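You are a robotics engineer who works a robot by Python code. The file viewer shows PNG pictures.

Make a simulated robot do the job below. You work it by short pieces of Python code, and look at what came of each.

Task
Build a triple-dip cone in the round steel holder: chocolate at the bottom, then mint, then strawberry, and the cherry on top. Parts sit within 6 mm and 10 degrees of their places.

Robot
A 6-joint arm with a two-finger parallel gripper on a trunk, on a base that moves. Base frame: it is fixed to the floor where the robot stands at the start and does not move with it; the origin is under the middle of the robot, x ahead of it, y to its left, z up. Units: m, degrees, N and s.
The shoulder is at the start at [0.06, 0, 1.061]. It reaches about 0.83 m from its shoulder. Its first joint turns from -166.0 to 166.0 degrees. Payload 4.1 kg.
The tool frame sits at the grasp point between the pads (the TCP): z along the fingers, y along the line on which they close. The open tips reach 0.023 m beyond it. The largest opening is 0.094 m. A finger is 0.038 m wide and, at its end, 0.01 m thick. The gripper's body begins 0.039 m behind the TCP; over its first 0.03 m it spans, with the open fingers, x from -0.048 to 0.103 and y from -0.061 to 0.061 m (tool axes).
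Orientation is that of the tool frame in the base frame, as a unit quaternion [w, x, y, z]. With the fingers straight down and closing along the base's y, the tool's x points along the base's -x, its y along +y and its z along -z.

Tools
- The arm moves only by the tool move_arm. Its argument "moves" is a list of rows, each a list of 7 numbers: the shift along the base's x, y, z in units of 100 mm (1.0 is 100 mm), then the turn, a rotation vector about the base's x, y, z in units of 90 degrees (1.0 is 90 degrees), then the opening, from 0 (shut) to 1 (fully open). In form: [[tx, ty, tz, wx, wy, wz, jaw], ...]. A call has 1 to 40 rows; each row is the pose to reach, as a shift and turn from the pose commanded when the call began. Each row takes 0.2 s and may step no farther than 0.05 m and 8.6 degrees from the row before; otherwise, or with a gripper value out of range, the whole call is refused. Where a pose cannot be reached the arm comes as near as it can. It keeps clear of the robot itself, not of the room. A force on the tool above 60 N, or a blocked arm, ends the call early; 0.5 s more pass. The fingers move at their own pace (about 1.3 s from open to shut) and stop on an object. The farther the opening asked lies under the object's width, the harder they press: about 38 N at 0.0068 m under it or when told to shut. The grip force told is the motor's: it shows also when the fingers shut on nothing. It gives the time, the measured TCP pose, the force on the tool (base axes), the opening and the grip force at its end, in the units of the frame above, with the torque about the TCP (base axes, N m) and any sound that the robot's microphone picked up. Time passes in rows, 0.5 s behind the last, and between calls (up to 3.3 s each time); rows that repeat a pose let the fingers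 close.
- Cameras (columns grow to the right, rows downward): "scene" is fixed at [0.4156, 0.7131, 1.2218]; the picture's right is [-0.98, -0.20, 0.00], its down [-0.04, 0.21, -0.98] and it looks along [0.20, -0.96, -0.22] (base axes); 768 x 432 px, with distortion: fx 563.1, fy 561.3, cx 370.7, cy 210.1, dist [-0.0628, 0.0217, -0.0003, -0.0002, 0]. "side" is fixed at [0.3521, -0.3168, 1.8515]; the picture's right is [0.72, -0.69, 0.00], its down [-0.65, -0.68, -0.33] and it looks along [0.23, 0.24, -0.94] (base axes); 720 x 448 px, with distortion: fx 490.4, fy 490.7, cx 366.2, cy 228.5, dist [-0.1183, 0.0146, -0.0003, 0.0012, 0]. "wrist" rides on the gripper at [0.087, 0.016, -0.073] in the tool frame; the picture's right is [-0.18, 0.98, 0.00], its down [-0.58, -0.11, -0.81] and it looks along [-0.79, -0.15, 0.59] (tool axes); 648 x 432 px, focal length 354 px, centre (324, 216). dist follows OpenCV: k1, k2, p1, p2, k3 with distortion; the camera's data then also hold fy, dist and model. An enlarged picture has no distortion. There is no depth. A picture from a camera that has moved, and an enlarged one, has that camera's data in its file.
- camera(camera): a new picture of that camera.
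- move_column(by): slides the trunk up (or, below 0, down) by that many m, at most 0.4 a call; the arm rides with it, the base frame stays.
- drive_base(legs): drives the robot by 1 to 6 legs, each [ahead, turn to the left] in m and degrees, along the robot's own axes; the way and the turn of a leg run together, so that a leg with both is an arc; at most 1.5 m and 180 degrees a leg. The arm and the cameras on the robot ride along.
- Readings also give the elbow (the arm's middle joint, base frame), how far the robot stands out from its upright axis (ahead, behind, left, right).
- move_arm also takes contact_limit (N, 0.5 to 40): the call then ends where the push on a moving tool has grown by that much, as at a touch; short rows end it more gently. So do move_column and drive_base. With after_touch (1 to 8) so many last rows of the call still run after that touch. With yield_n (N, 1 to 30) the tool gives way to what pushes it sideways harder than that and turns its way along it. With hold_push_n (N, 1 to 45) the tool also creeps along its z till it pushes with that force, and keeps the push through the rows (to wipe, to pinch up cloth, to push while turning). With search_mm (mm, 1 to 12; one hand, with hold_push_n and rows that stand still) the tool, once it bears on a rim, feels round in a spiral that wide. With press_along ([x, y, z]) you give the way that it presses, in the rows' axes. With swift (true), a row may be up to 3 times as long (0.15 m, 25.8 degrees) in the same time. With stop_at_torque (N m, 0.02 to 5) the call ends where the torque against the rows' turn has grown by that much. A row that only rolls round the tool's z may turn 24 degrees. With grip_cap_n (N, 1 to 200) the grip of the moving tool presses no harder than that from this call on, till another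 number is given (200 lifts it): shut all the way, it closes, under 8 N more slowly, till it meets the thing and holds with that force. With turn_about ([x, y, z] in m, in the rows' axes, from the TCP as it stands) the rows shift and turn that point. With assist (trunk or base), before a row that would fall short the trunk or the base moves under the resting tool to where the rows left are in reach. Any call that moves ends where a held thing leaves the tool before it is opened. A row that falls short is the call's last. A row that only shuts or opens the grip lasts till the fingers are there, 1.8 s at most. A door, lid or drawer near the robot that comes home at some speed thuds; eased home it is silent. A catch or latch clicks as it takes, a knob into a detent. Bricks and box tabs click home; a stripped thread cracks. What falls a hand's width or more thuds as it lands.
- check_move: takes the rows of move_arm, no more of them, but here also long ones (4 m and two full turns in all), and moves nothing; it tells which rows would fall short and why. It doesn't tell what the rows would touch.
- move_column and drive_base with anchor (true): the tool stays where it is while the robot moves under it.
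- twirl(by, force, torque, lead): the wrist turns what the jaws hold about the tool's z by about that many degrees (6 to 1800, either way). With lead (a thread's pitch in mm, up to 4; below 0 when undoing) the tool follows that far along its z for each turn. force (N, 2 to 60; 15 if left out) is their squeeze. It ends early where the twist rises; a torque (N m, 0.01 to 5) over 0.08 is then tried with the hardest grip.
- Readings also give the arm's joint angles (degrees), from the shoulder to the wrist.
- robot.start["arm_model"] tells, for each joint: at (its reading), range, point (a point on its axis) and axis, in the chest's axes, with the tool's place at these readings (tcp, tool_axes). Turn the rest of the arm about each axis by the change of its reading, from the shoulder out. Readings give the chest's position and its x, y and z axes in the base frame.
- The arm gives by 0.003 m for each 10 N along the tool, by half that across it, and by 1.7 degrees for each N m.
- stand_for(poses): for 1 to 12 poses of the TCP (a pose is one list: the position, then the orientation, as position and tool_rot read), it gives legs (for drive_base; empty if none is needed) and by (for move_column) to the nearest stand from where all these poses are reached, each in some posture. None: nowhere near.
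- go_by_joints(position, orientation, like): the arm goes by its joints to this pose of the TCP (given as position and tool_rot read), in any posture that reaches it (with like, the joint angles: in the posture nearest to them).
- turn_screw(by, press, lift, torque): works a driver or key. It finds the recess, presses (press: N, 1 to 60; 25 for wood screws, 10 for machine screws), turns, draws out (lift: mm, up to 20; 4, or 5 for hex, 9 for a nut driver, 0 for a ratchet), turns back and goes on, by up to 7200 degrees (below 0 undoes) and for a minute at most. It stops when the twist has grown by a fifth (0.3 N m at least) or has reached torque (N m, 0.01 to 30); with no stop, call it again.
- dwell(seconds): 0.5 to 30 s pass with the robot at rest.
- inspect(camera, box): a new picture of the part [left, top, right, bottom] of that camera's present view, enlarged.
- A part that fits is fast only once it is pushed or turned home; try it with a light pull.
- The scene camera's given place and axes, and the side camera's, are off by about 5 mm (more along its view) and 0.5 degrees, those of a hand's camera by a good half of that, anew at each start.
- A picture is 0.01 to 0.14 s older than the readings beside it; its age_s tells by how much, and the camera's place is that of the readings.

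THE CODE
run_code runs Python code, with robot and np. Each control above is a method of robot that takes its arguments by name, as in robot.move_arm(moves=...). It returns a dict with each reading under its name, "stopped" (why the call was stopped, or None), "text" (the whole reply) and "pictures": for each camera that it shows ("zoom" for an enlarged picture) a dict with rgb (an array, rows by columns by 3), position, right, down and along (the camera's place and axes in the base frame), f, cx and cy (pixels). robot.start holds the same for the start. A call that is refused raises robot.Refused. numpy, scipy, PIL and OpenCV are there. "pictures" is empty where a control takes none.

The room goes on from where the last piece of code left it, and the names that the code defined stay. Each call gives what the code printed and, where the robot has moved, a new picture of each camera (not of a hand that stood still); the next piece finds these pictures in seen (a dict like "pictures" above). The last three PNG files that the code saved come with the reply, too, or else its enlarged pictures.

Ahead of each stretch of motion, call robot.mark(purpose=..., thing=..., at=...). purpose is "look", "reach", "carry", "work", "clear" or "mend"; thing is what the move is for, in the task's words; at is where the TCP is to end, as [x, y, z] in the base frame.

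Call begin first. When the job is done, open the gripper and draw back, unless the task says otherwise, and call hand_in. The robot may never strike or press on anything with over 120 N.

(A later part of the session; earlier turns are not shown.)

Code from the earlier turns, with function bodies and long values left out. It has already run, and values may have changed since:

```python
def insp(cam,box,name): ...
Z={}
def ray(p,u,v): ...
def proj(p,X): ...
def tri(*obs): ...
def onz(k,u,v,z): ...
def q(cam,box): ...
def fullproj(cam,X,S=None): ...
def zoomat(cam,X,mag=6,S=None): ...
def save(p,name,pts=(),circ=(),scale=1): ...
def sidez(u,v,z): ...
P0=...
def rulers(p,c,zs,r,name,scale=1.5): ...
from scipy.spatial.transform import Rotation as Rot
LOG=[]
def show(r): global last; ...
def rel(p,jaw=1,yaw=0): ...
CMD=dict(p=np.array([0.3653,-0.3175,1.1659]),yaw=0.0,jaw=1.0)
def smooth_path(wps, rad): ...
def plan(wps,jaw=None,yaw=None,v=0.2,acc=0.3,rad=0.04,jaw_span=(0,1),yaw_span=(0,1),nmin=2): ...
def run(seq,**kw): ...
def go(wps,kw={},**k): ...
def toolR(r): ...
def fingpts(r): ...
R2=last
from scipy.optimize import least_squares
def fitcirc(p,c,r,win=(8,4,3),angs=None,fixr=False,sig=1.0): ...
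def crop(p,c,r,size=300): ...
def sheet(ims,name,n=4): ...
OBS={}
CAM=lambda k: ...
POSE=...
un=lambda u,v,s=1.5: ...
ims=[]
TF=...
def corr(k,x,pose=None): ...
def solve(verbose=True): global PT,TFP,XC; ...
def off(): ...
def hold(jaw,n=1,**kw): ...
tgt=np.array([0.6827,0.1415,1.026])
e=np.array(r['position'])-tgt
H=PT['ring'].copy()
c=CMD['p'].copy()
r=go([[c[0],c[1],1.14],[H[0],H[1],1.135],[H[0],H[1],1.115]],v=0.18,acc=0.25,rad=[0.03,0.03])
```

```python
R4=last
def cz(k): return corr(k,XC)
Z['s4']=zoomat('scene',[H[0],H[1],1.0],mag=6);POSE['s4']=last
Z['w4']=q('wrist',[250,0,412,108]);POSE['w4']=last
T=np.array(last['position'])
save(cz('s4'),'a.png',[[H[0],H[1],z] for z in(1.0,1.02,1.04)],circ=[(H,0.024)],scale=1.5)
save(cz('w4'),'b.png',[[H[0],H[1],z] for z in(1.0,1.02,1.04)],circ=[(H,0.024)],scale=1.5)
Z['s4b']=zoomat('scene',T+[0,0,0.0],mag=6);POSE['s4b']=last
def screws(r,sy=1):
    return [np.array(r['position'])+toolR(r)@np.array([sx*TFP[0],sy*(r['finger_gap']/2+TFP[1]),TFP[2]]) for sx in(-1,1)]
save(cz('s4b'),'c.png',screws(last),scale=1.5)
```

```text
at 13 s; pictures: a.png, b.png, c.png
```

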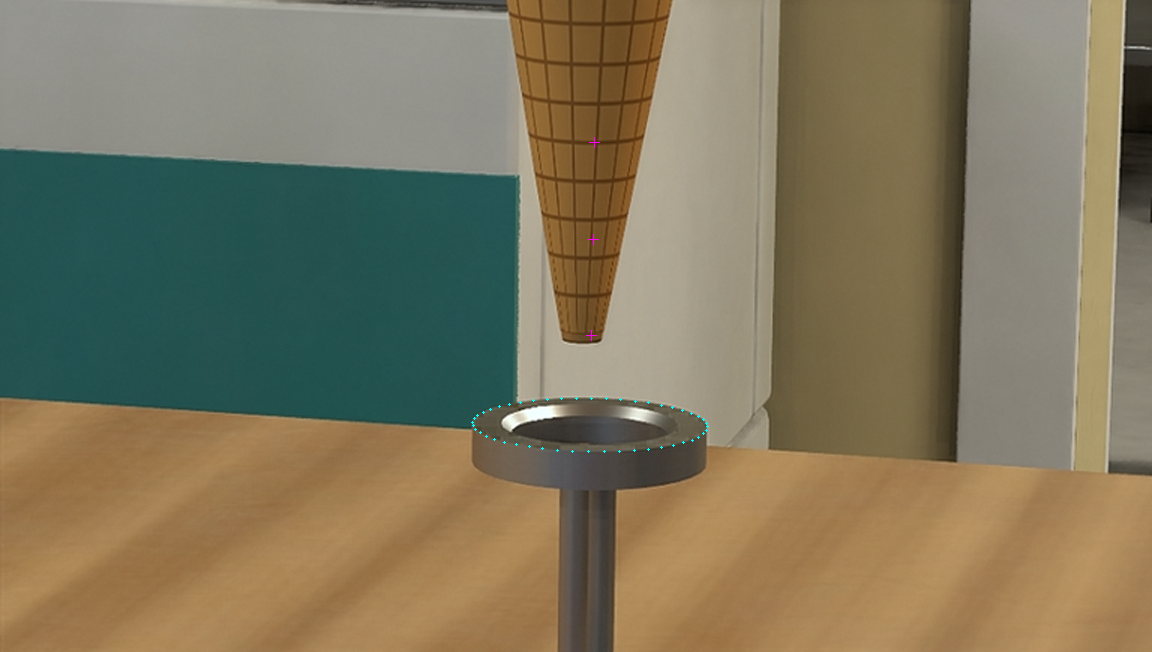

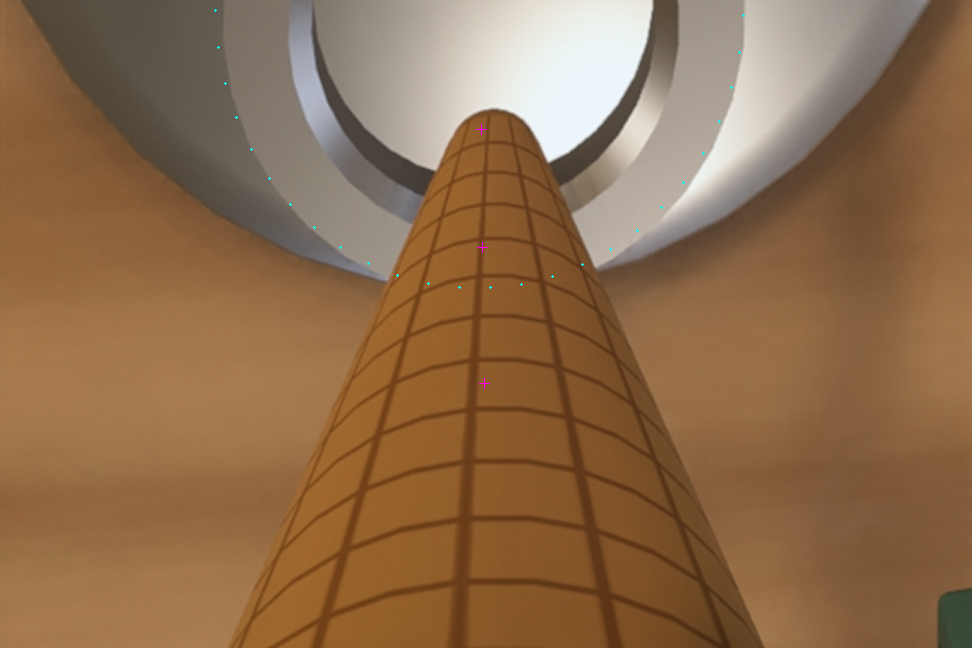

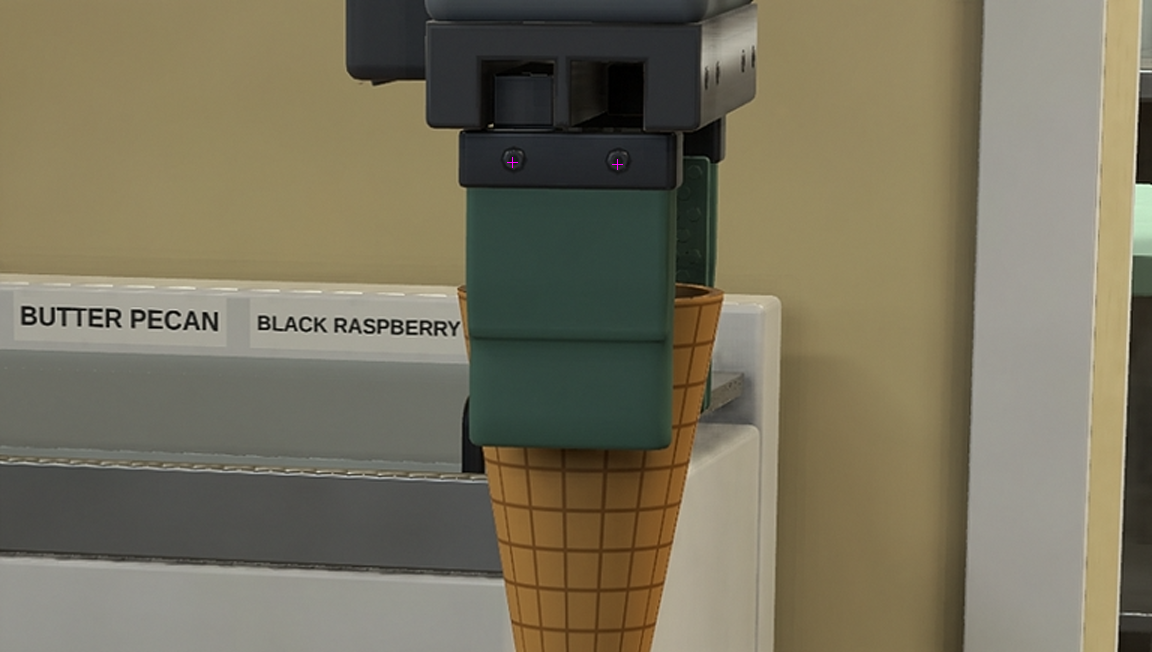

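```python
c=CMD['p']+[-0.002,-0.0009,0]
robot.mark(purpose='carry',thing='cone',at=[0.5558,-0.2865,1.035])
r=go([[c[0],c[1],1.10],[c[0],c[1],1.044]],v=0.07,acc=0.15,rad=0.01)
print(np.array(r['position'])[:2]-[0.5558,-0.2865])
def creep(dz,step=0.0015,dxy=(0,0),**kw):
    n=int(np.ceil(abs(dz)/step)); c=CMD['p'].copy()
    return run([(c+np.array([dxy[0]*min(1,(i+1)/2),dxy[1]*min(1,(i+1)/2),dz*(i+1)/n]),CMD['yaw'],CMD['jaw']) for i in range(n)],**kw)
d=np.array([0.5558,-0.2865])-np.array(r['position'])[:2]
if np.abs(d).max()<0.003:
    r=creep(-0.013,dxy=d*0.7,contact_limit=2.5)
```

```text
stopped: None
t: 14.8
position: [0.5544, -0.2866, 1.0431]
tool_rot: [-0.001, 0.002, 1.0, -0.002]
wrist_force: [0.3, 0.2, 0.6]
torque: [0.01, 0.02, 0.01]
finger_gap: 0.0523
grasp_force: 7.8
joint angles: [36.6, 23.8, 0.0, 91.5, -0.3, 64.8, -36.3]
joints allow a turn about the tool's z of: [210.0, -130.0]
trunk travel left (down, up): [-0.491, 0.099]
robot x, y, heading: [0.1047, 0.0008, -0.1]
chest position: [0.1106, -0.0001, 1.0597]
cmd [ 0.5554 -0.2872  1.044 ] err mm [-1.   0.6 -0.9] rows 8
[-0.0014 -0.0001]
stopped: stopped in row 9: the force on the tool changed by as much as was asked; the commanded pose now lies on the row's line, as far along as the tool got
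t: 17.1
position: [0.5571, -0.2855, 1.0351]
tool_rot: [-0.002, 0.002, 1.0, -0.002]
wrist_force: [-0.5, -1.1, 0.5]
torque: [-0.01, -0.01, 0.02]
finger_gap: 0.0523
grasp_force: 8.3
joint angles: [36.5, 24.6, 0.0, 91.9, -0.3, 63.5, -36.2]
joints allow a turn about the tool's z of: [210.0, -130.0]
trunk travel left (down, up): [-0.491, 0.099]
robot x, y, heading: [0.1047, 0.0008, -0.1]
chest position: [0.1106, -0.0001, 1.0597]
stopped in row 9: the force on the tool changed by as much as was asked; the commanded pose now lies on the row's line, as far along as the tool got
cmd [ 0.5571 -0.2855  1.0351] err mm [0. 0. 0.] rows 9
at 17 s; pictures: scene, wrist, side
```

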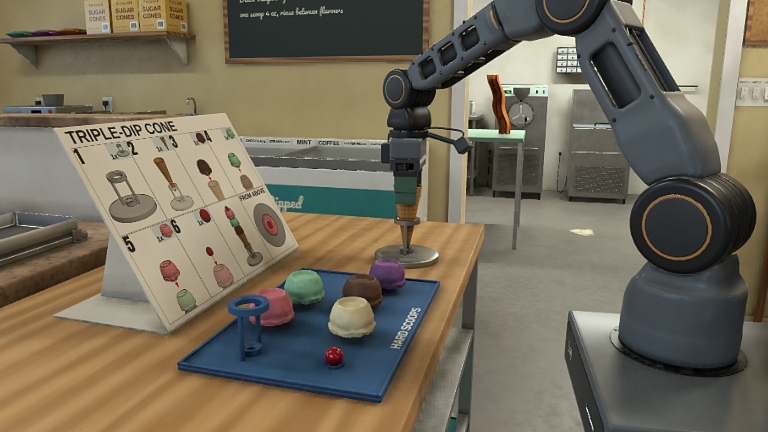

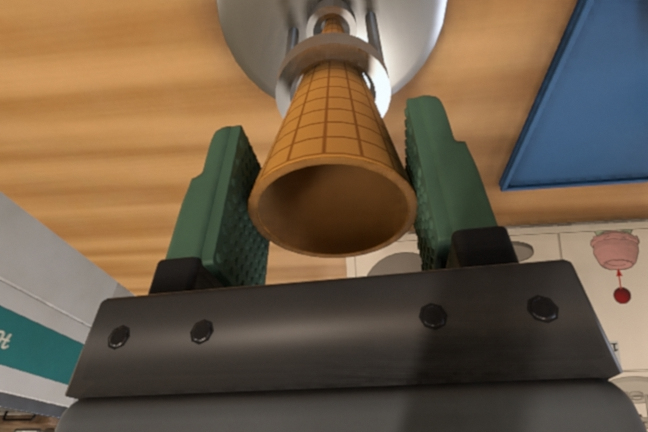

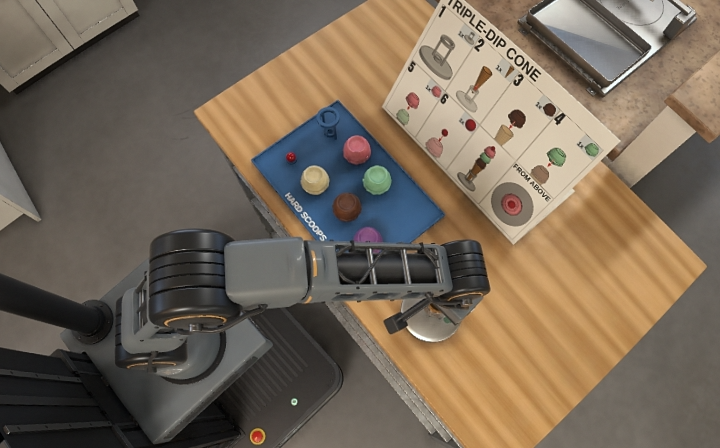

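```python
robot.mark(purpose='clear',thing='cone',at=[0.557,-0.2855,1.085])
r=hold(0.76,1)
C=PT['choc'].copy(); c=CMD['p'].copy()
robot.mark(purpose='reach',thing='chocolate scoop',at=[C[0],C[1],0.985])
r=go([[c[0],c[1],1.095],[C[0]-0.006,C[1]-0.06,1.06],[C[0],C[1],1.02],[C[0],C[1],0.985]],v=0.18,acc=0.25,rad=[0.025,0.05,0.03])
```

```text
stopped: None
t: 17.9
position: [0.5571, -0.2855, 1.035]
tool_rot: [-0.002, 0.002, 1.0, -0.002]
wrist_force: [0.7, -0.4, 1.3]
mean force: [-0.06, 0.25, 0.0]
torque: [0.03, -0.02, -0.05]
finger_gap: 0.071
grasp_force: 0.1
joint angles: [36.5, 24.6, 0.0, 91.9, -0.3, 63.5, -36.2]
joints allow a turn about the tool's z of: [210.0, -130.0]
trunk travel left (down, up): [-0.491, 0.099]
robot x, y, heading: [0.1047, 0.0008, -0.1]
chest position: [0.1106, -0.0001, 1.0597]
cmd [ 0.5571 -0.2855  1.0351] err mm [ 0.   0.  -0.1] rows 1
stopped: None
t: 21.1
position: [0.583, -0.0227, 0.9845]
tool_rot: [-0.002, 0.002, 1.0, -0.002]
wrist_force: [-0.3, -0.1, -1.2]
torque: [0.0, -0.01, 0.02]
finger_gap: 0.071
grasp_force: 0.0
joint angles: [2.9, 17.8, 0.0, 111.4, -0.3, 51.0, -2.5]
joints allow a turn about the tool's z of: [170.0, -170.0]
trunk travel left (down, up): [-0.491, 0.099]
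robot x, y, heading: [0.1047, 0.0008, -0.1]
chest position: [0.1107, -0.0001, 1.0597]
cmd [ 0.5835 -0.0203  0.985 ] err mm [-0.5 -2.4 -0.5] rows 14
at 21 s; pictures: scene, wrist, side
```

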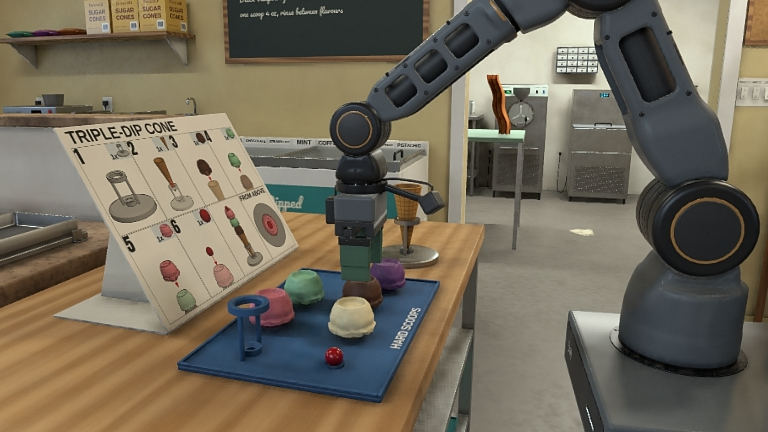

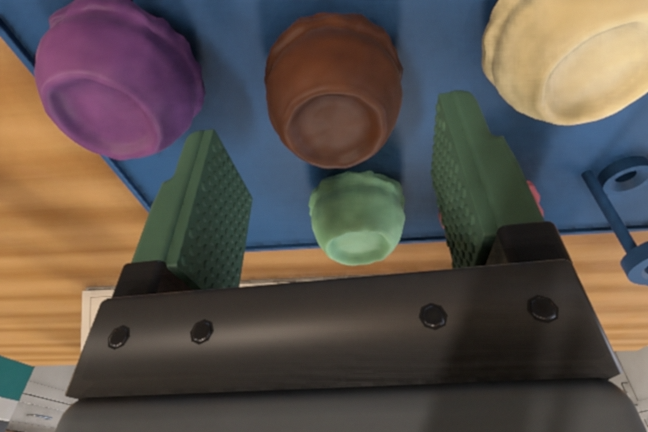

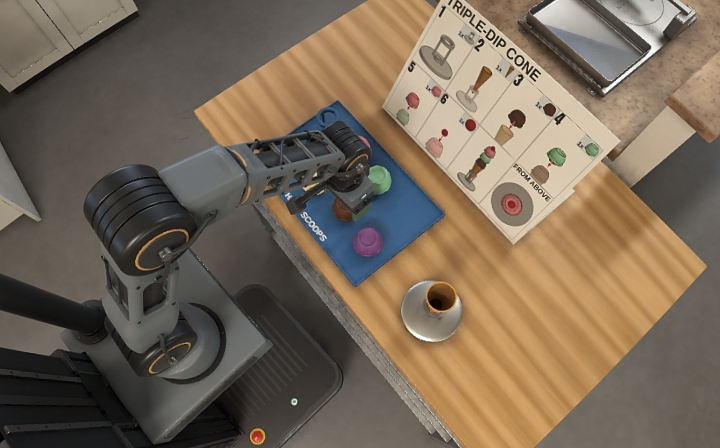

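```python
R5=last
Z['w5']=seen['wrist'];POSE['w5']=last
Z['t5']=zoomat('side',[H[0],H[1],1.0]);Z['s5']=zoomat('scene',[H[0],H[1],0.99],mag=5)
c,rr,e,m=fitcirc(cz('t5'),[H[0],H[1],1.0425],0.0236,win=(10,5,3));print('cone rim side',c.round(4),rr,e,m)
CR=c.copy()
save(cz('t5'),'a.png',circ=[(c,rr),([H[0],H[1],0.9135],0.06)],scale=1.5)
save(cz('s5'),'b.png',[[H[0],H[1],z] for z in(0.93,0.95,1.0,1.02,1.0425)],circ=[(H,0.024),(c,0.0262)],scale=1.5)
save(cz('w5'),'c.png',circ=[(PT['choc'],0.018),(PT['choc']-[0,0,0.031],0.03),(PT['mint'],0.018),(PT['van'],0.018)],scale=2)
```

```text
cone rim side [ 0.5578 -0.2855  1.0425] 0.023629238475593502 0.018443195850014964 120
at 21 s; pictures: a.png, b.png, c.png
```

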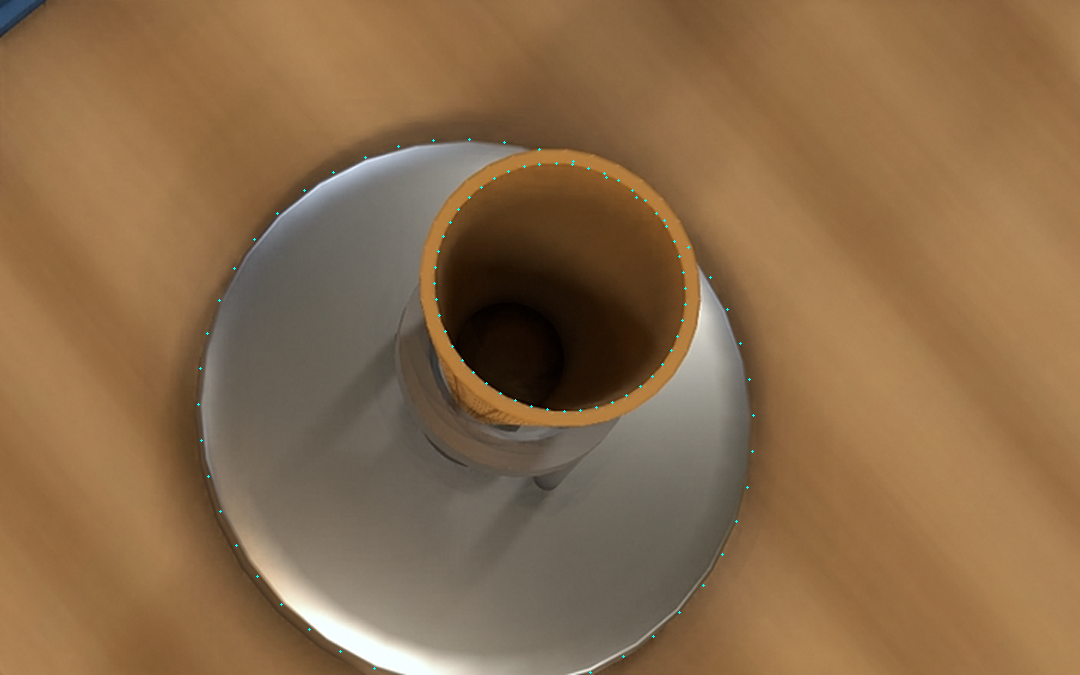

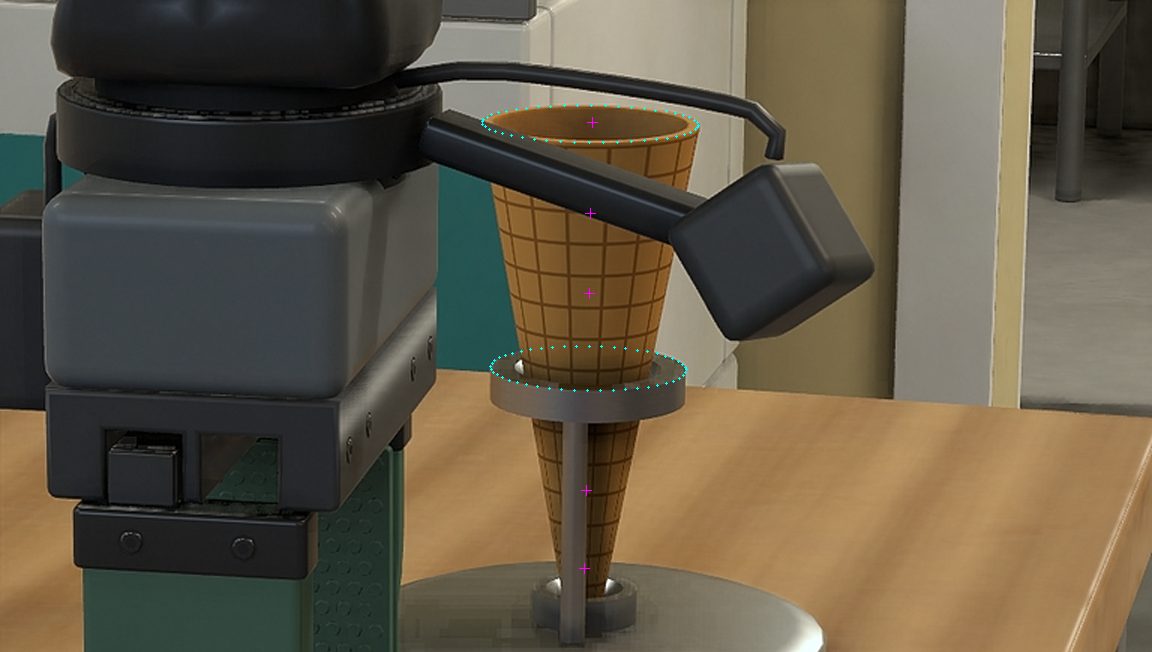

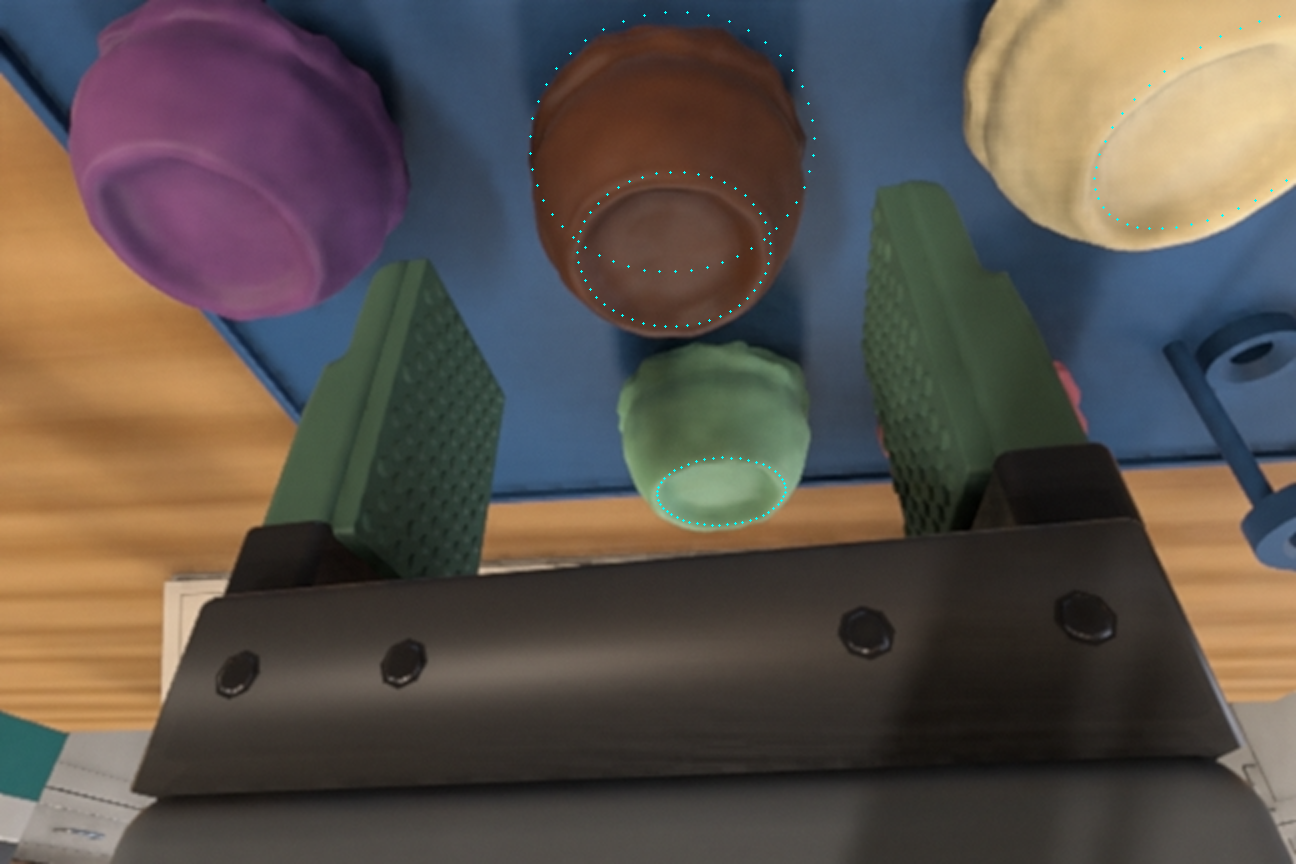

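```python
def grasp(name,tgt,cap,jaw=None,tol=0.0025):
    tgt=np.array(tgt,float)
    robot.mark(purpose='reach',thing=name,at=tgt.tolist())
    o=off(); o[2]=0; w=tgt-o*np.array([0.5,0.8,0])
    r=go([[w[0],w[1],CMD['p'][2]-0.012],w],jaw=jaw,v=0.07,acc=0.15,rad=0.01)
    e=np.array(r['position'])-tgt; print('miss',(e*1000).round(1))
    if np.abs(e[:2]).max()<tol and not r['stopped']:
        r=hold(0.0,1,grip_cap_n=cap)
    return r
r=grasp('chocolate scoop',[0.584,-0.0212,0.9355],10)
```

```text
stopped: None
t: 22.6
position: [0.5826, -0.0198, 0.9332]
tool_rot: [-0.002, 0.002, 1.0, -0.002]
wrist_force: [-1.0, -0.2, -0.3]
torque: [0.0, -0.01, 0.01]
finger_gap: 0.071
grasp_force: 0.1
joint angles: [2.7, 23.5, 0.0, 113.4, -0.3, 43.3, -2.3]
joints allow a turn about the tool's z of: [170.0, -170.0]
trunk travel left (down, up): [-0.491, 0.099]
robot x, y, heading: [0.1047, 0.0008, -0.1]
chest position: [0.1105, -0.0, 1.0597]
cmd [ 0.5842 -0.0192  0.9355] err mm [-1.6 -0.6 -2.3] rows 6
miss [-1.4  1.4 -2.3]
stopped: None
t: 24.2
position: [0.5827, -0.0197, 0.9329]
tool_rot: [-0.001, 0.002, 1.0, -0.003]
wrist_force: [-1.0, 0.4, 1.2]
mean force: [0.02, 0.44, -0.02]
torque: [0.0, 0.01, 0.01]
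finger_gap: 0.0575
grasp_force: 6.1
joint angles: [2.7, 23.6, 0.0, 113.4, -0.4, 43.2, -2.2]
joints allow a turn about the tool's z of: [170.0, -170.0]
trunk travel left (down, up): [-0.491, 0.099]
robot x, y, heading: [0.1047, 0.0008, -0.1]
chest position: [0.1106, -0.0, 1.0597]
cmd [ 0.5842 -0.0192  0.9355] err mm [-1.5 -0.5 -2.6] rows 1
at 24 s; pictures: scene, wrist, side
```

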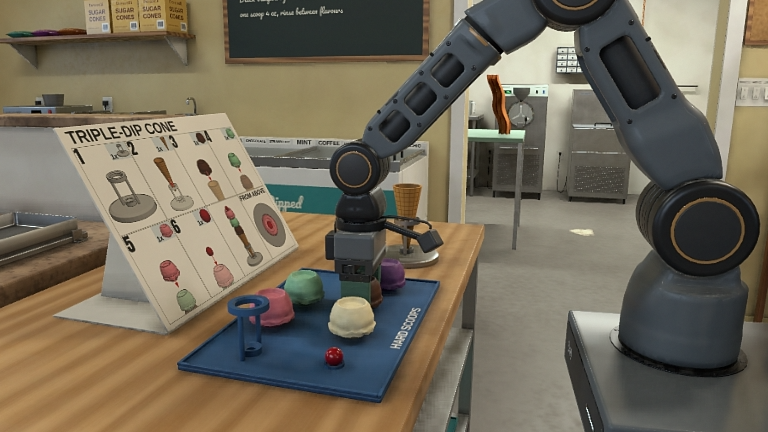

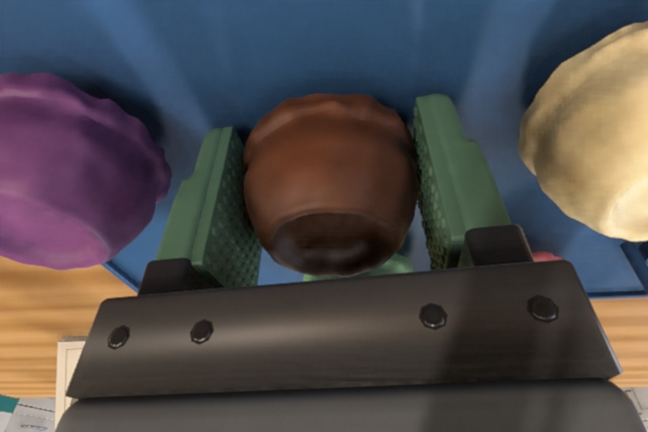

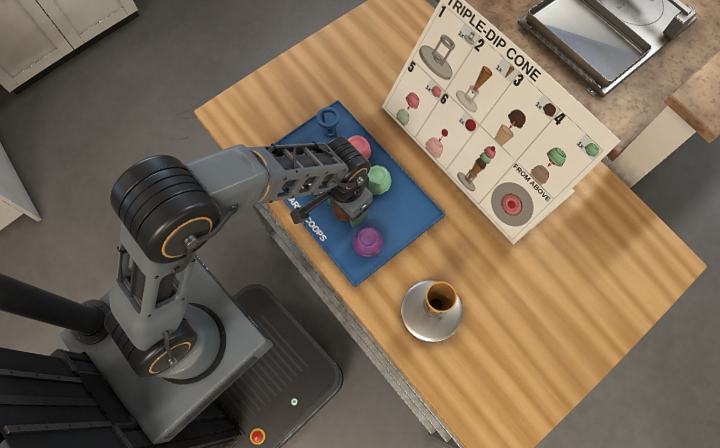

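```python
G_choc=last; Z['w6']=seen['wrist'];POSE['w6']=last
c=CMD['p'].copy(); tg=np.array([CR[0]-0.0013,CR[1],1.083])
robot.mark(purpose='carry',thing='chocolate scoop',at=tg.tolist())
r=go([[c[0],c[1],1.02],[0.568,-0.17,1.108],[tg[0],tg[1],1.108],tg],v=0.17,acc=0.22,rad=[0.05,0.05,0.025])
```

```text
stopped: None
t: 27.9
position: [0.5573, -0.2861, 1.0821]
tool_rot: [-0.001, 0.001, 1.0, -0.002]
wrist_force: [0.0, -0.9, -1.0]
torque: [0.01, 0.01, 0.0]
finger_gap: 0.0575
grasp_force: 6.2
joint angles: [36.5, 22.2, 0.0, 87.2, -0.1, 70.6, -36.4]
joints allow a turn about the tool's z of: [200.0, -130.0]
trunk travel left (down, up): [-0.491, 0.099]
robot x, y, heading: [0.1047, 0.0008, -0.1]
chest position: [0.1106, -0.0001, 1.0597]
cmd [ 0.5565 -0.2855  1.083 ] err mm [ 0.8 -0.6 -0.9] rows 16
at 28 s; pictures: scene, wrist, side
```

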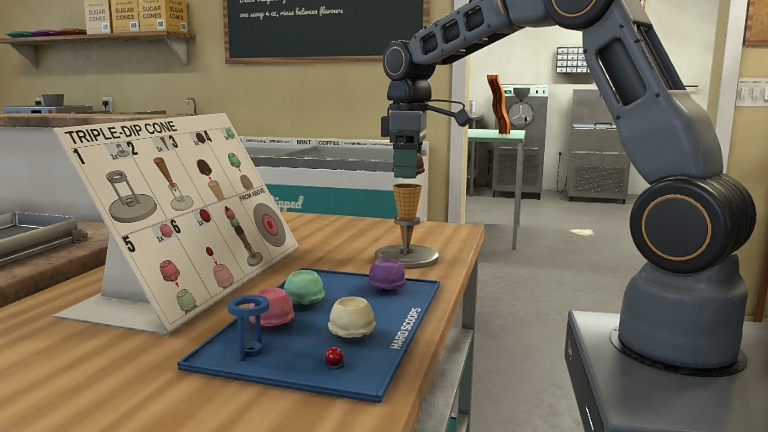

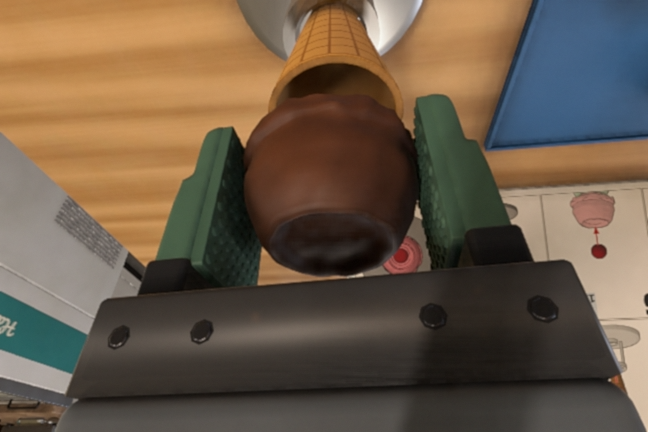

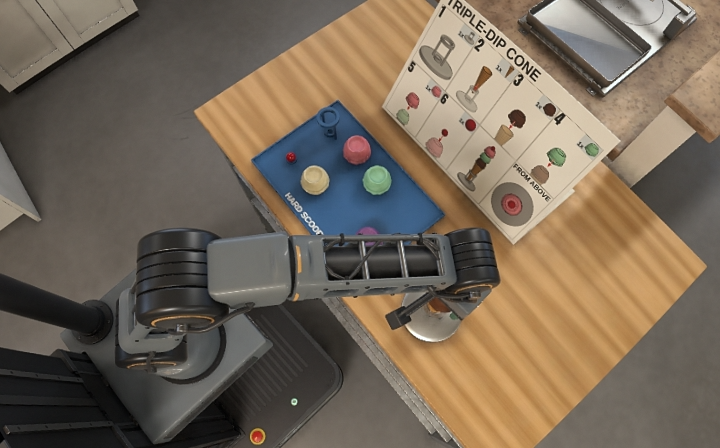

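```python
R7=last;T=np.array(last['position'])
Z['s7']=zoomat('scene',T-[0,0,0.01]);POSE['s7']=last
Z['w7']=q('wrist',[200,40,470,290]);POSE['w7']=last
save(cz('s7'),'a.png',screws(last)+[[CR[0],CR[1],z] for z in(1.05,1.055,1.06,1.07,1.08,1.09,1.10)],circ=[(CR,0.0262)],scale=1.5)
top=T+[0.0013,0,0.9535-0.9329]
save(cz('w7'),'b.png',circ=[(CR,0.0236),(top,0.018),(top-[0,0,0.031],0.029)],scale=2)
print(fitcirc(cz('w7'),CR,0.0236,angs=np.arange(110,250,2),fixr=True))
```

```text
(array([ 0.55759911, -0.28484572,  1.0425    ]), 0.0236, 0.2724588387924787, 70)
at 28 s; pictures: a.png, b.png
```

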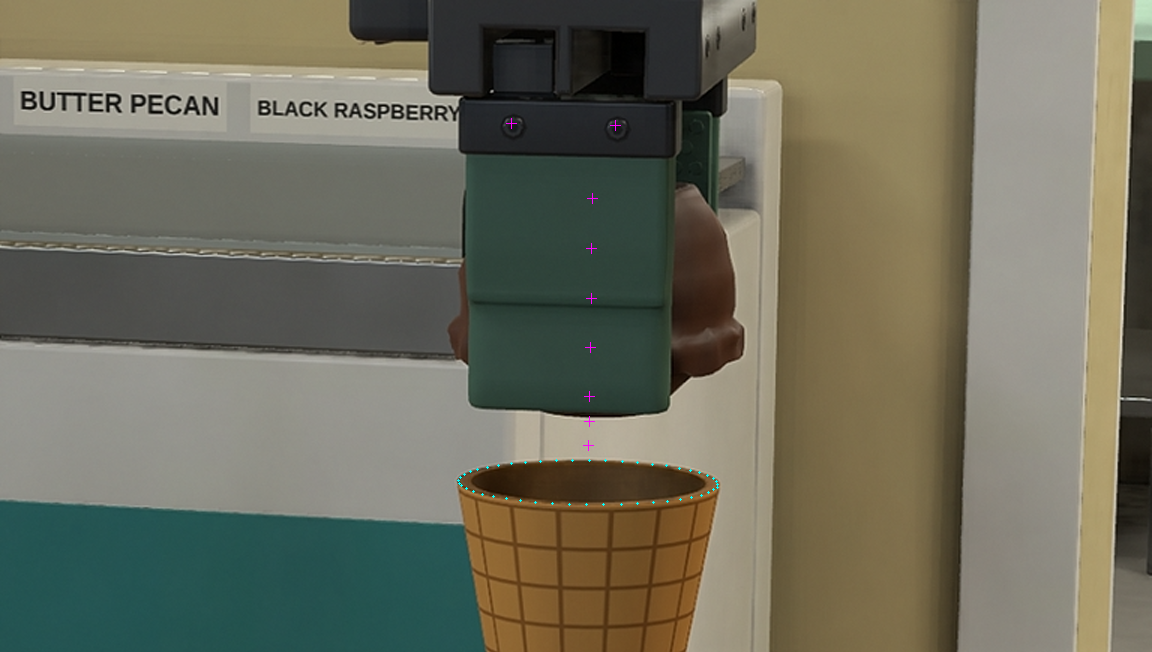

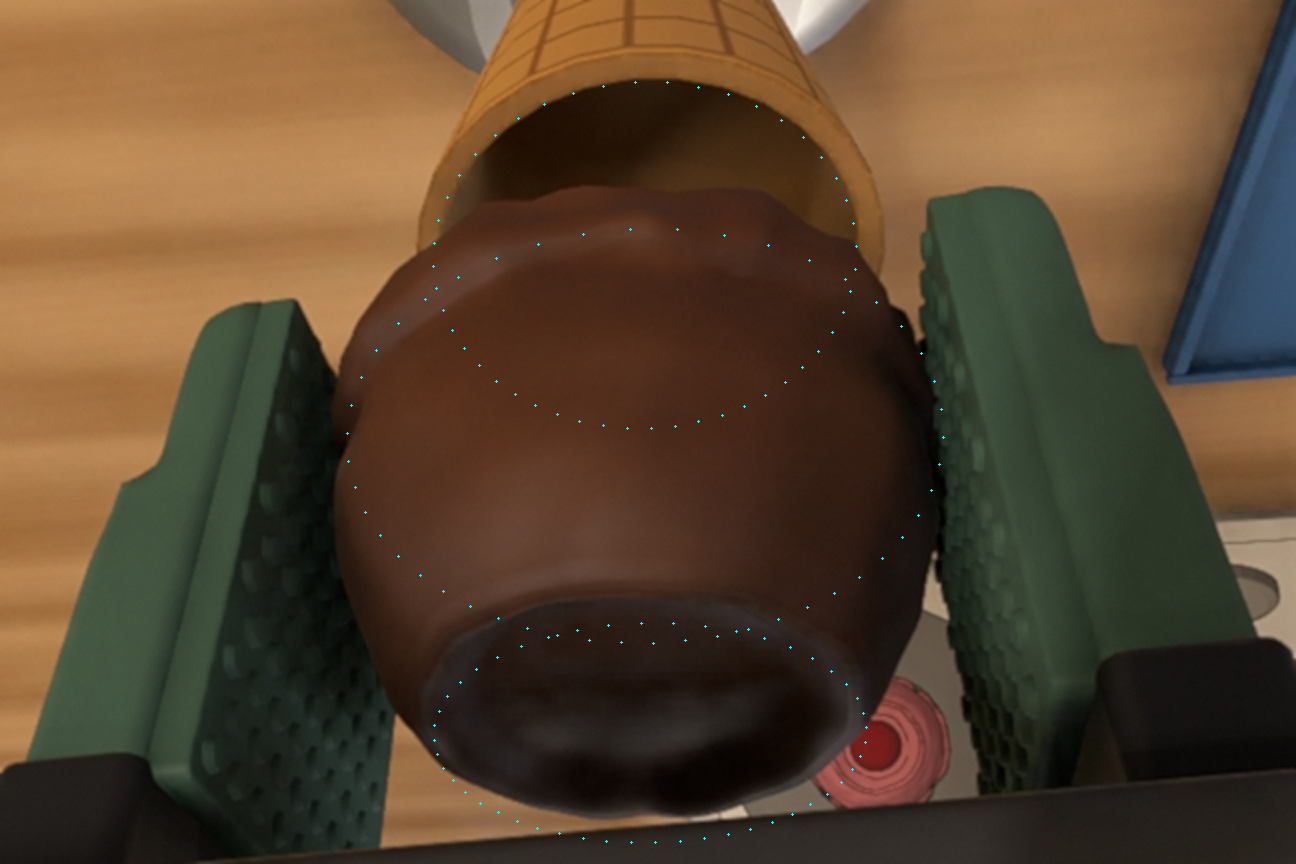

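```python
def circ_from_px(p,px,z):
    P=np.array([onz(p,u,v,z) for u,v in px]); A=np.c_[2*P[:,:2],np.ones(len(P))]; s=np.linalg.lstsq(A,(P[:,:2]**2).sum(1),rcond=None)[0]
    return np.array([s[0],s[1],z]).round(4),round(float(np.sqrt(s[2]+s[0]**2+s[1]**2)),4)
px=[un(*a,2) for a in [(420,700),(470,630),(560,595),(640,588),(740,598),(830,640),(864,700),(820,775),(740,806),(640,812),(540,800),(450,760)]]
for z in(1.1017,1.1027,1.1037): print(circ_from_px(cz('w7'),px,z), T)
px=[un(*a,2) for a in [(335,400),(345,350),(390,280),(470,212),(590,186),(700,188),(760,190),(860,245),(905,320),(925,380)]]
for z in(1.068,1.070,1.072): print(circ_from_px(cz('w7'),px,z))
s=cz('s7')
def atY(p,u,v,y):
    o,d=ray(p,u,v);return (o+d*(y-o[1])/d[1]).round(4)
for a in [(447,335),(744,340),(736,290),(692,186),(590,416),(672,393),(690,378)]: print(a,atY(s,*un(*a),-0.286))
save(s,'a.png',scale=2.0)
```

```text
(array([ 0.5553, -0.2859,  1.1017]), 0.0179) [ 0.5573 -0.2861  1.0821]
(array([ 0.5537, -0.2857,  1.1027]), 0.0175) [ 0.5573 -0.2861  1.0821]
(array([ 0.552 , -0.2854,  1.1037]), 0.0172) [ 0.5573 -0.2861  1.0821]
(array([ 0.556 , -0.2868,  1.068 ]), 0.0287)
(array([ 0.554 , -0.2864,  1.07  ]), 0.028)
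(array([ 0.552 , -0.2861,  1.072 ]), 0.0274)
(447, 335) [ 0.587  -0.286   1.0714]
(744, 340) [ 0.5268 -0.286   1.0724]
(736, 290) [ 0.5286 -0.286   1.0824]
(692, 186) [ 0.5379 -0.286   1.1029]
(590, 416) [ 0.5575 -0.286   1.0559]
(672, 393) [ 0.541  -0.286   1.0612]
(690, 378) [ 0.5374 -0.286   1.0643]
at 28 s; pictures: a.png
```

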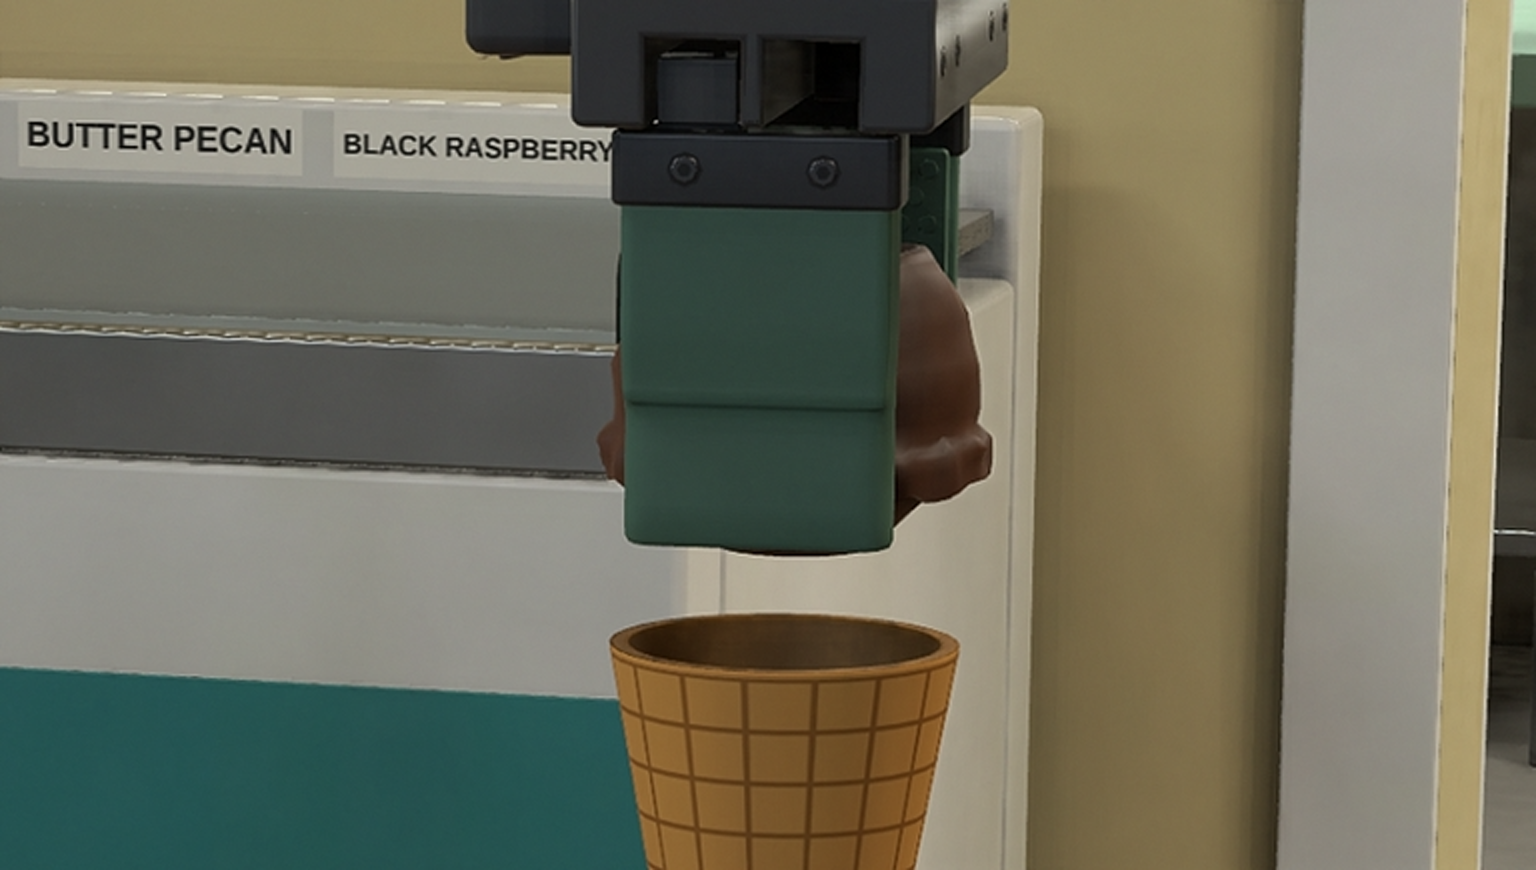

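```python
def place(name,xy,z_seat,pre=0.004,over=0.004,lim=2.5,gain=0.6,tol=0.003):
    xy=np.array(xy,float)
    robot.mark(purpose='carry',thing=name,at=[xy[0],xy[1],z_seat])
    d=xy-np.array(last['position'])[:2]; c=CMD['p']+[d[0],d[1],0]; zt=z_seat+pre-off()[2]
    r=go([[c[0],c[1],CMD['p'][2]-0.006],[c[0],c[1],zt]],v=0.025,acc=0.08,rad=0.004,kw=dict(contact_limit=lim+0.5))
    d=xy-np.array(r['position'])[:2]; print('xy miss',(-d*1000).round(1))
    if r['stopped'] or np.abs(d).max()>tol: return r
    r=creep(z_seat-over-r['position'][2],step=0.0012,dxy=d*gain,contact_limit=lim)
    print('xy miss',((np.array(r['position'])[:2]-xy)*1000).round(1))
    return r
r=place('chocolate scoop',[0.5584,-0.2853],1.058)
```

```text
stopped: None
t: 29.3
position: [0.5576, -0.2858, 1.0622]
tool_rot: [-0.001, 0.001, 1.0, -0.002]
wrist_force: [0.3, 0.2, 0.0]
torque: [0.01, -0.01, 0.0]
finger_gap: 0.0575
grasp_force: 6.3
joint angles: [36.4, 23.1, 0.0, 89.3, -0.1, 67.6, -36.3]
joints allow a turn about the tool's z of: [200.0, -130.0]
trunk travel left (down, up): [-0.491, 0.099]
robot x, y, heading: [0.1047, 0.0008, -0.1]
chest position: [0.1106, -0.0001, 1.0597]
cmd [ 0.5576 -0.2847  1.0629] err mm [-0.  -1.1 -0.7] rows 6
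xy miss [-0.8 -0.5]
stopped: stopped in row 7: the force on the tool changed by as much as was asked; the commanded pose now lies on the row's line, as far along as the tool got
t: 31.3
position: [0.5571, -0.286, 1.0559]
tool_rot: [0.0, 0.0, 1.0, -0.001]
wrist_force: [0.7, -0.3, 0.2]
torque: [0.01, -0.03, 0.0]
finger_gap: 0.0575
grasp_force: 6.4
joint angles: [36.4, 23.4, 0.0, 89.9, -0.1, 66.6, -36.3]
joints allow a turn about the tool's z of: [200.0, -130.0]
trunk travel left (down, up): [-0.491, 0.099]
robot x, y, heading: [0.1047, 0.0008, -0.1]
chest position: [0.1106, -0.0001, 1.0597]
stopped in row 7: the force on the tool changed by as much as was asked; the commanded pose now lies on the row's line, as far along as the tool got
cmd [ 0.5571 -0.286   1.0559] err mm [0. 0. 0.] rows 7
xy miss [-1.3 -0.7]
at 31 s; pictures: scene, wrist, side
```

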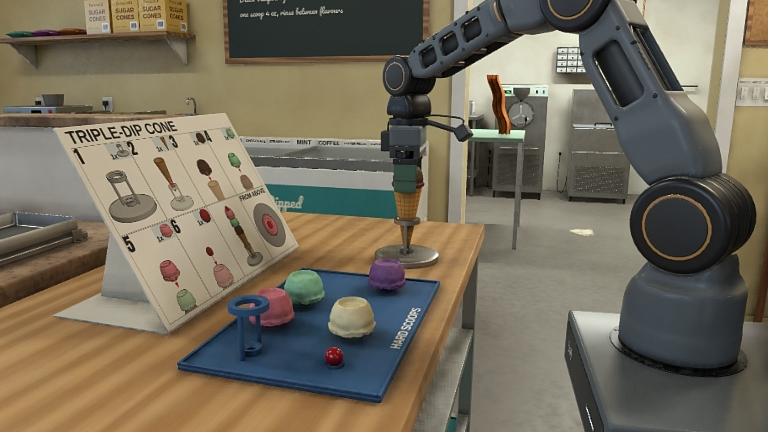

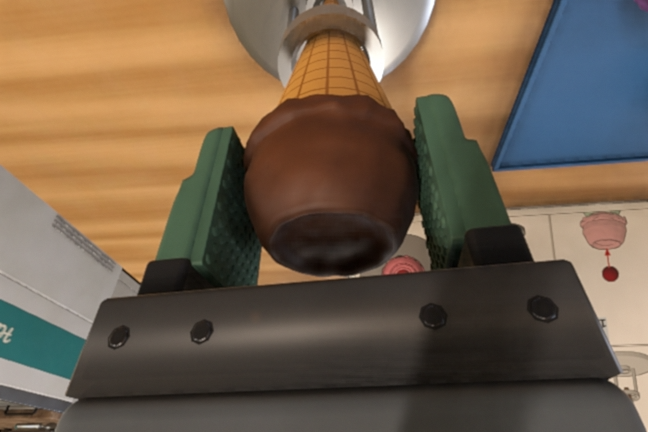

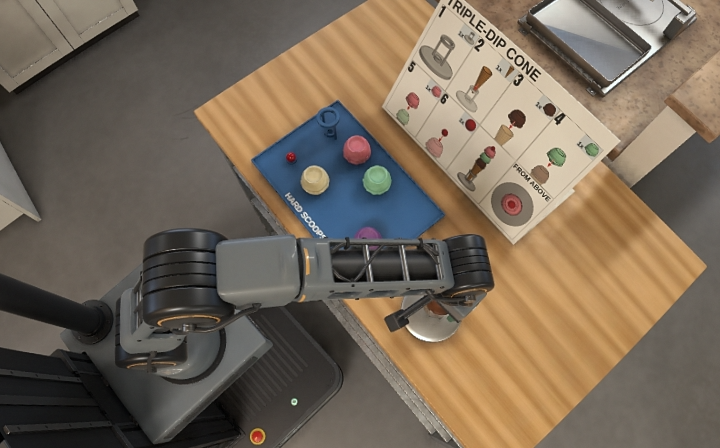

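```python
T=np.array(last['position'])
Z['s8']=zoomat('scene',T-[0,0,0.02]);POSE['s8']=last
save(cz('s8'),'a.png',screws(last)+[[CR[0],CR[1],z] for z in(1.0,1.02,1.04)],circ=[(CR,0.0262),(H,0.024)],scale=1.5)
```

```text
at 31 s; pictures: a.png
```

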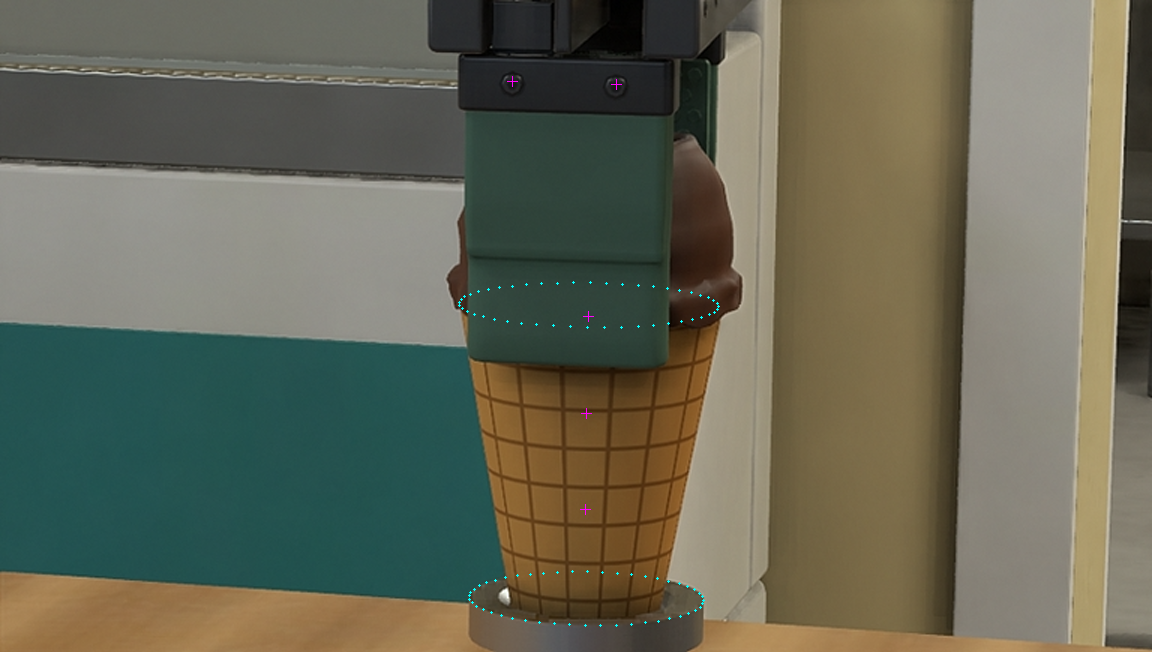

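```python
robot.mark(purpose='clear',thing='chocolate scoop',at=[0.557,-0.286,1.12])
r=hold(0.74,1)
C=PT['mint'].copy(); c=CMD['p'].copy()
robot.mark(purpose='reach',thing='mint scoop',at=[C[0],C[1],0.985])
r=go([[c[0],c[1],1.132],[C[0]-0.035,C[1]-0.08,1.095],[C[0],C[1]+0.001,1.03],[C[0],C[1]+0.001,0.985]],v=0.18,acc=0.25,rad=[0.025,0.06,0.03])
```

```text
stopped: None
t: 32.0
position: [0.5571, -0.286, 1.0558]
tool_rot: [0.0, 0.0, 1.0, -0.001]
wrist_force: [0.6, 0.3, 0.1]
mean force: [0.0, -0.1, 0.24]
torque: [0.02, 0.03, -0.02]
finger_gap: 0.0695
grasp_force: 0.1
joint angles: [36.4, 23.4, 0.0, 89.9, -0.1, 66.6, -36.3]
joints allow a turn about the tool's z of: [200.0, -130.0]
trunk travel left (down, up): [-0.491, 0.099]
robot x, y, heading: [0.1047, 0.0008, -0.1]
chest position: [0.1106, -0.0001, 1.0597]
cmd [ 0.5571 -0.286   1.0559] err mm [ 0.   0.  -0.1] rows 1
stopped: None
t: 35.7
position: [0.6689, -0.0182, 0.9841]
tool_rot: [0.0, 0.0, 1.0, -0.001]
wrist_force: [-0.4, 2.0, -0.4]
torque: [0.01, 0.02, 0.0]
finger_gap: 0.0695
grasp_force: 0.1
joint angles: [2.1, 31.4, 0.0, 90.3, -0.2, 58.3, -1.9]
joints allow a turn about the tool's z of: [170.0, -170.0]
trunk travel left (down, up): [-0.491, 0.099]
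robot x, y, heading: [0.1047, 0.0008, -0.1]
chest position: [0.1106, -0.0, 1.0597]
cmd [ 0.6691 -0.0198  0.985 ] err mm [-0.2  1.6 -0.9] rows 16
at 36 s; pictures: scene, wrist, side
```

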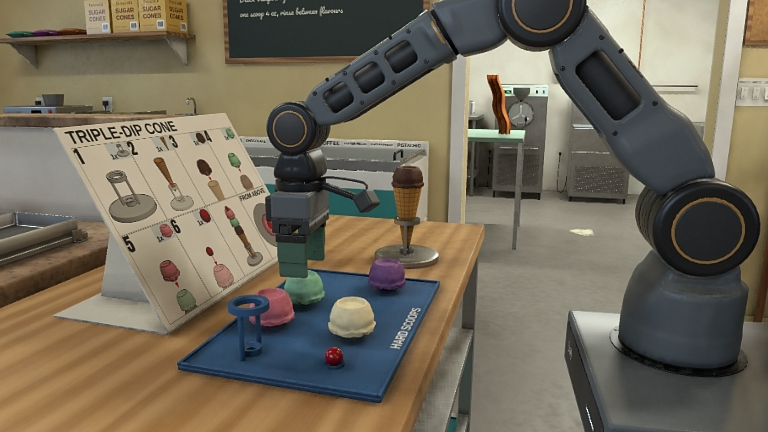

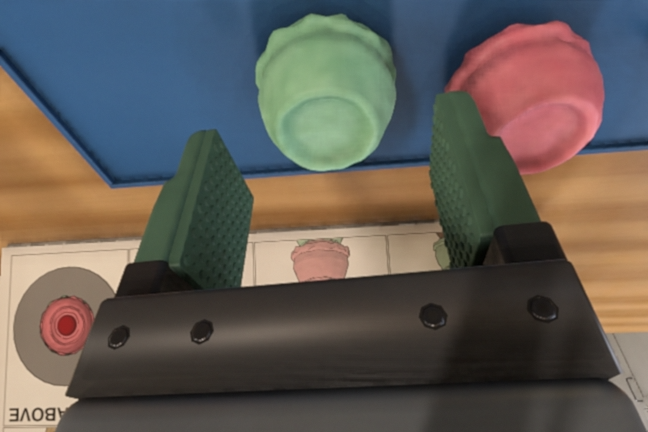

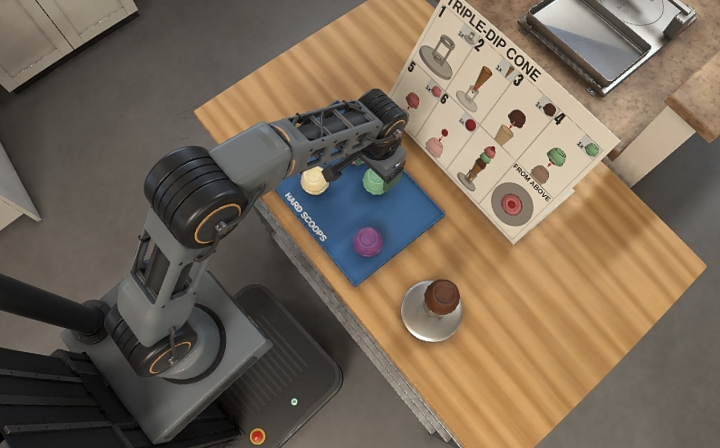

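```python
R9=last
Z['w9']=seen['wrist'];POSE['w9']=last
Z['t9']=zoomat('side',[H[0],H[1],1.05]);Z['s9']=zoomat('scene',[H[0],H[1],1.04])
c=np.array([CR[0]-0.001,CR[1],1.0762])
save(cz('t9'),'a.png',[c],circ=[(c,0.018),(c-[0,0,0.031],0.03)],scale=1.5)
save(cz('s9'),'b.png',[[CR[0],CR[1],z] for z in(1.0,1.02,1.04,1.06,1.0762)],circ=[(c,0.018),(H,0.024)],scale=1.5)
save(cz('w9'),'c.png',circ=[(PT['mint'],0.018),(PT['mint']-[0,0,0.031],0.03),(PT['straw'],0.018),(PT['straw']-[0,0,0.031],0.03)],scale=2)
```

```text
at 36 s; pictures: a.png, b.png, c.png
```

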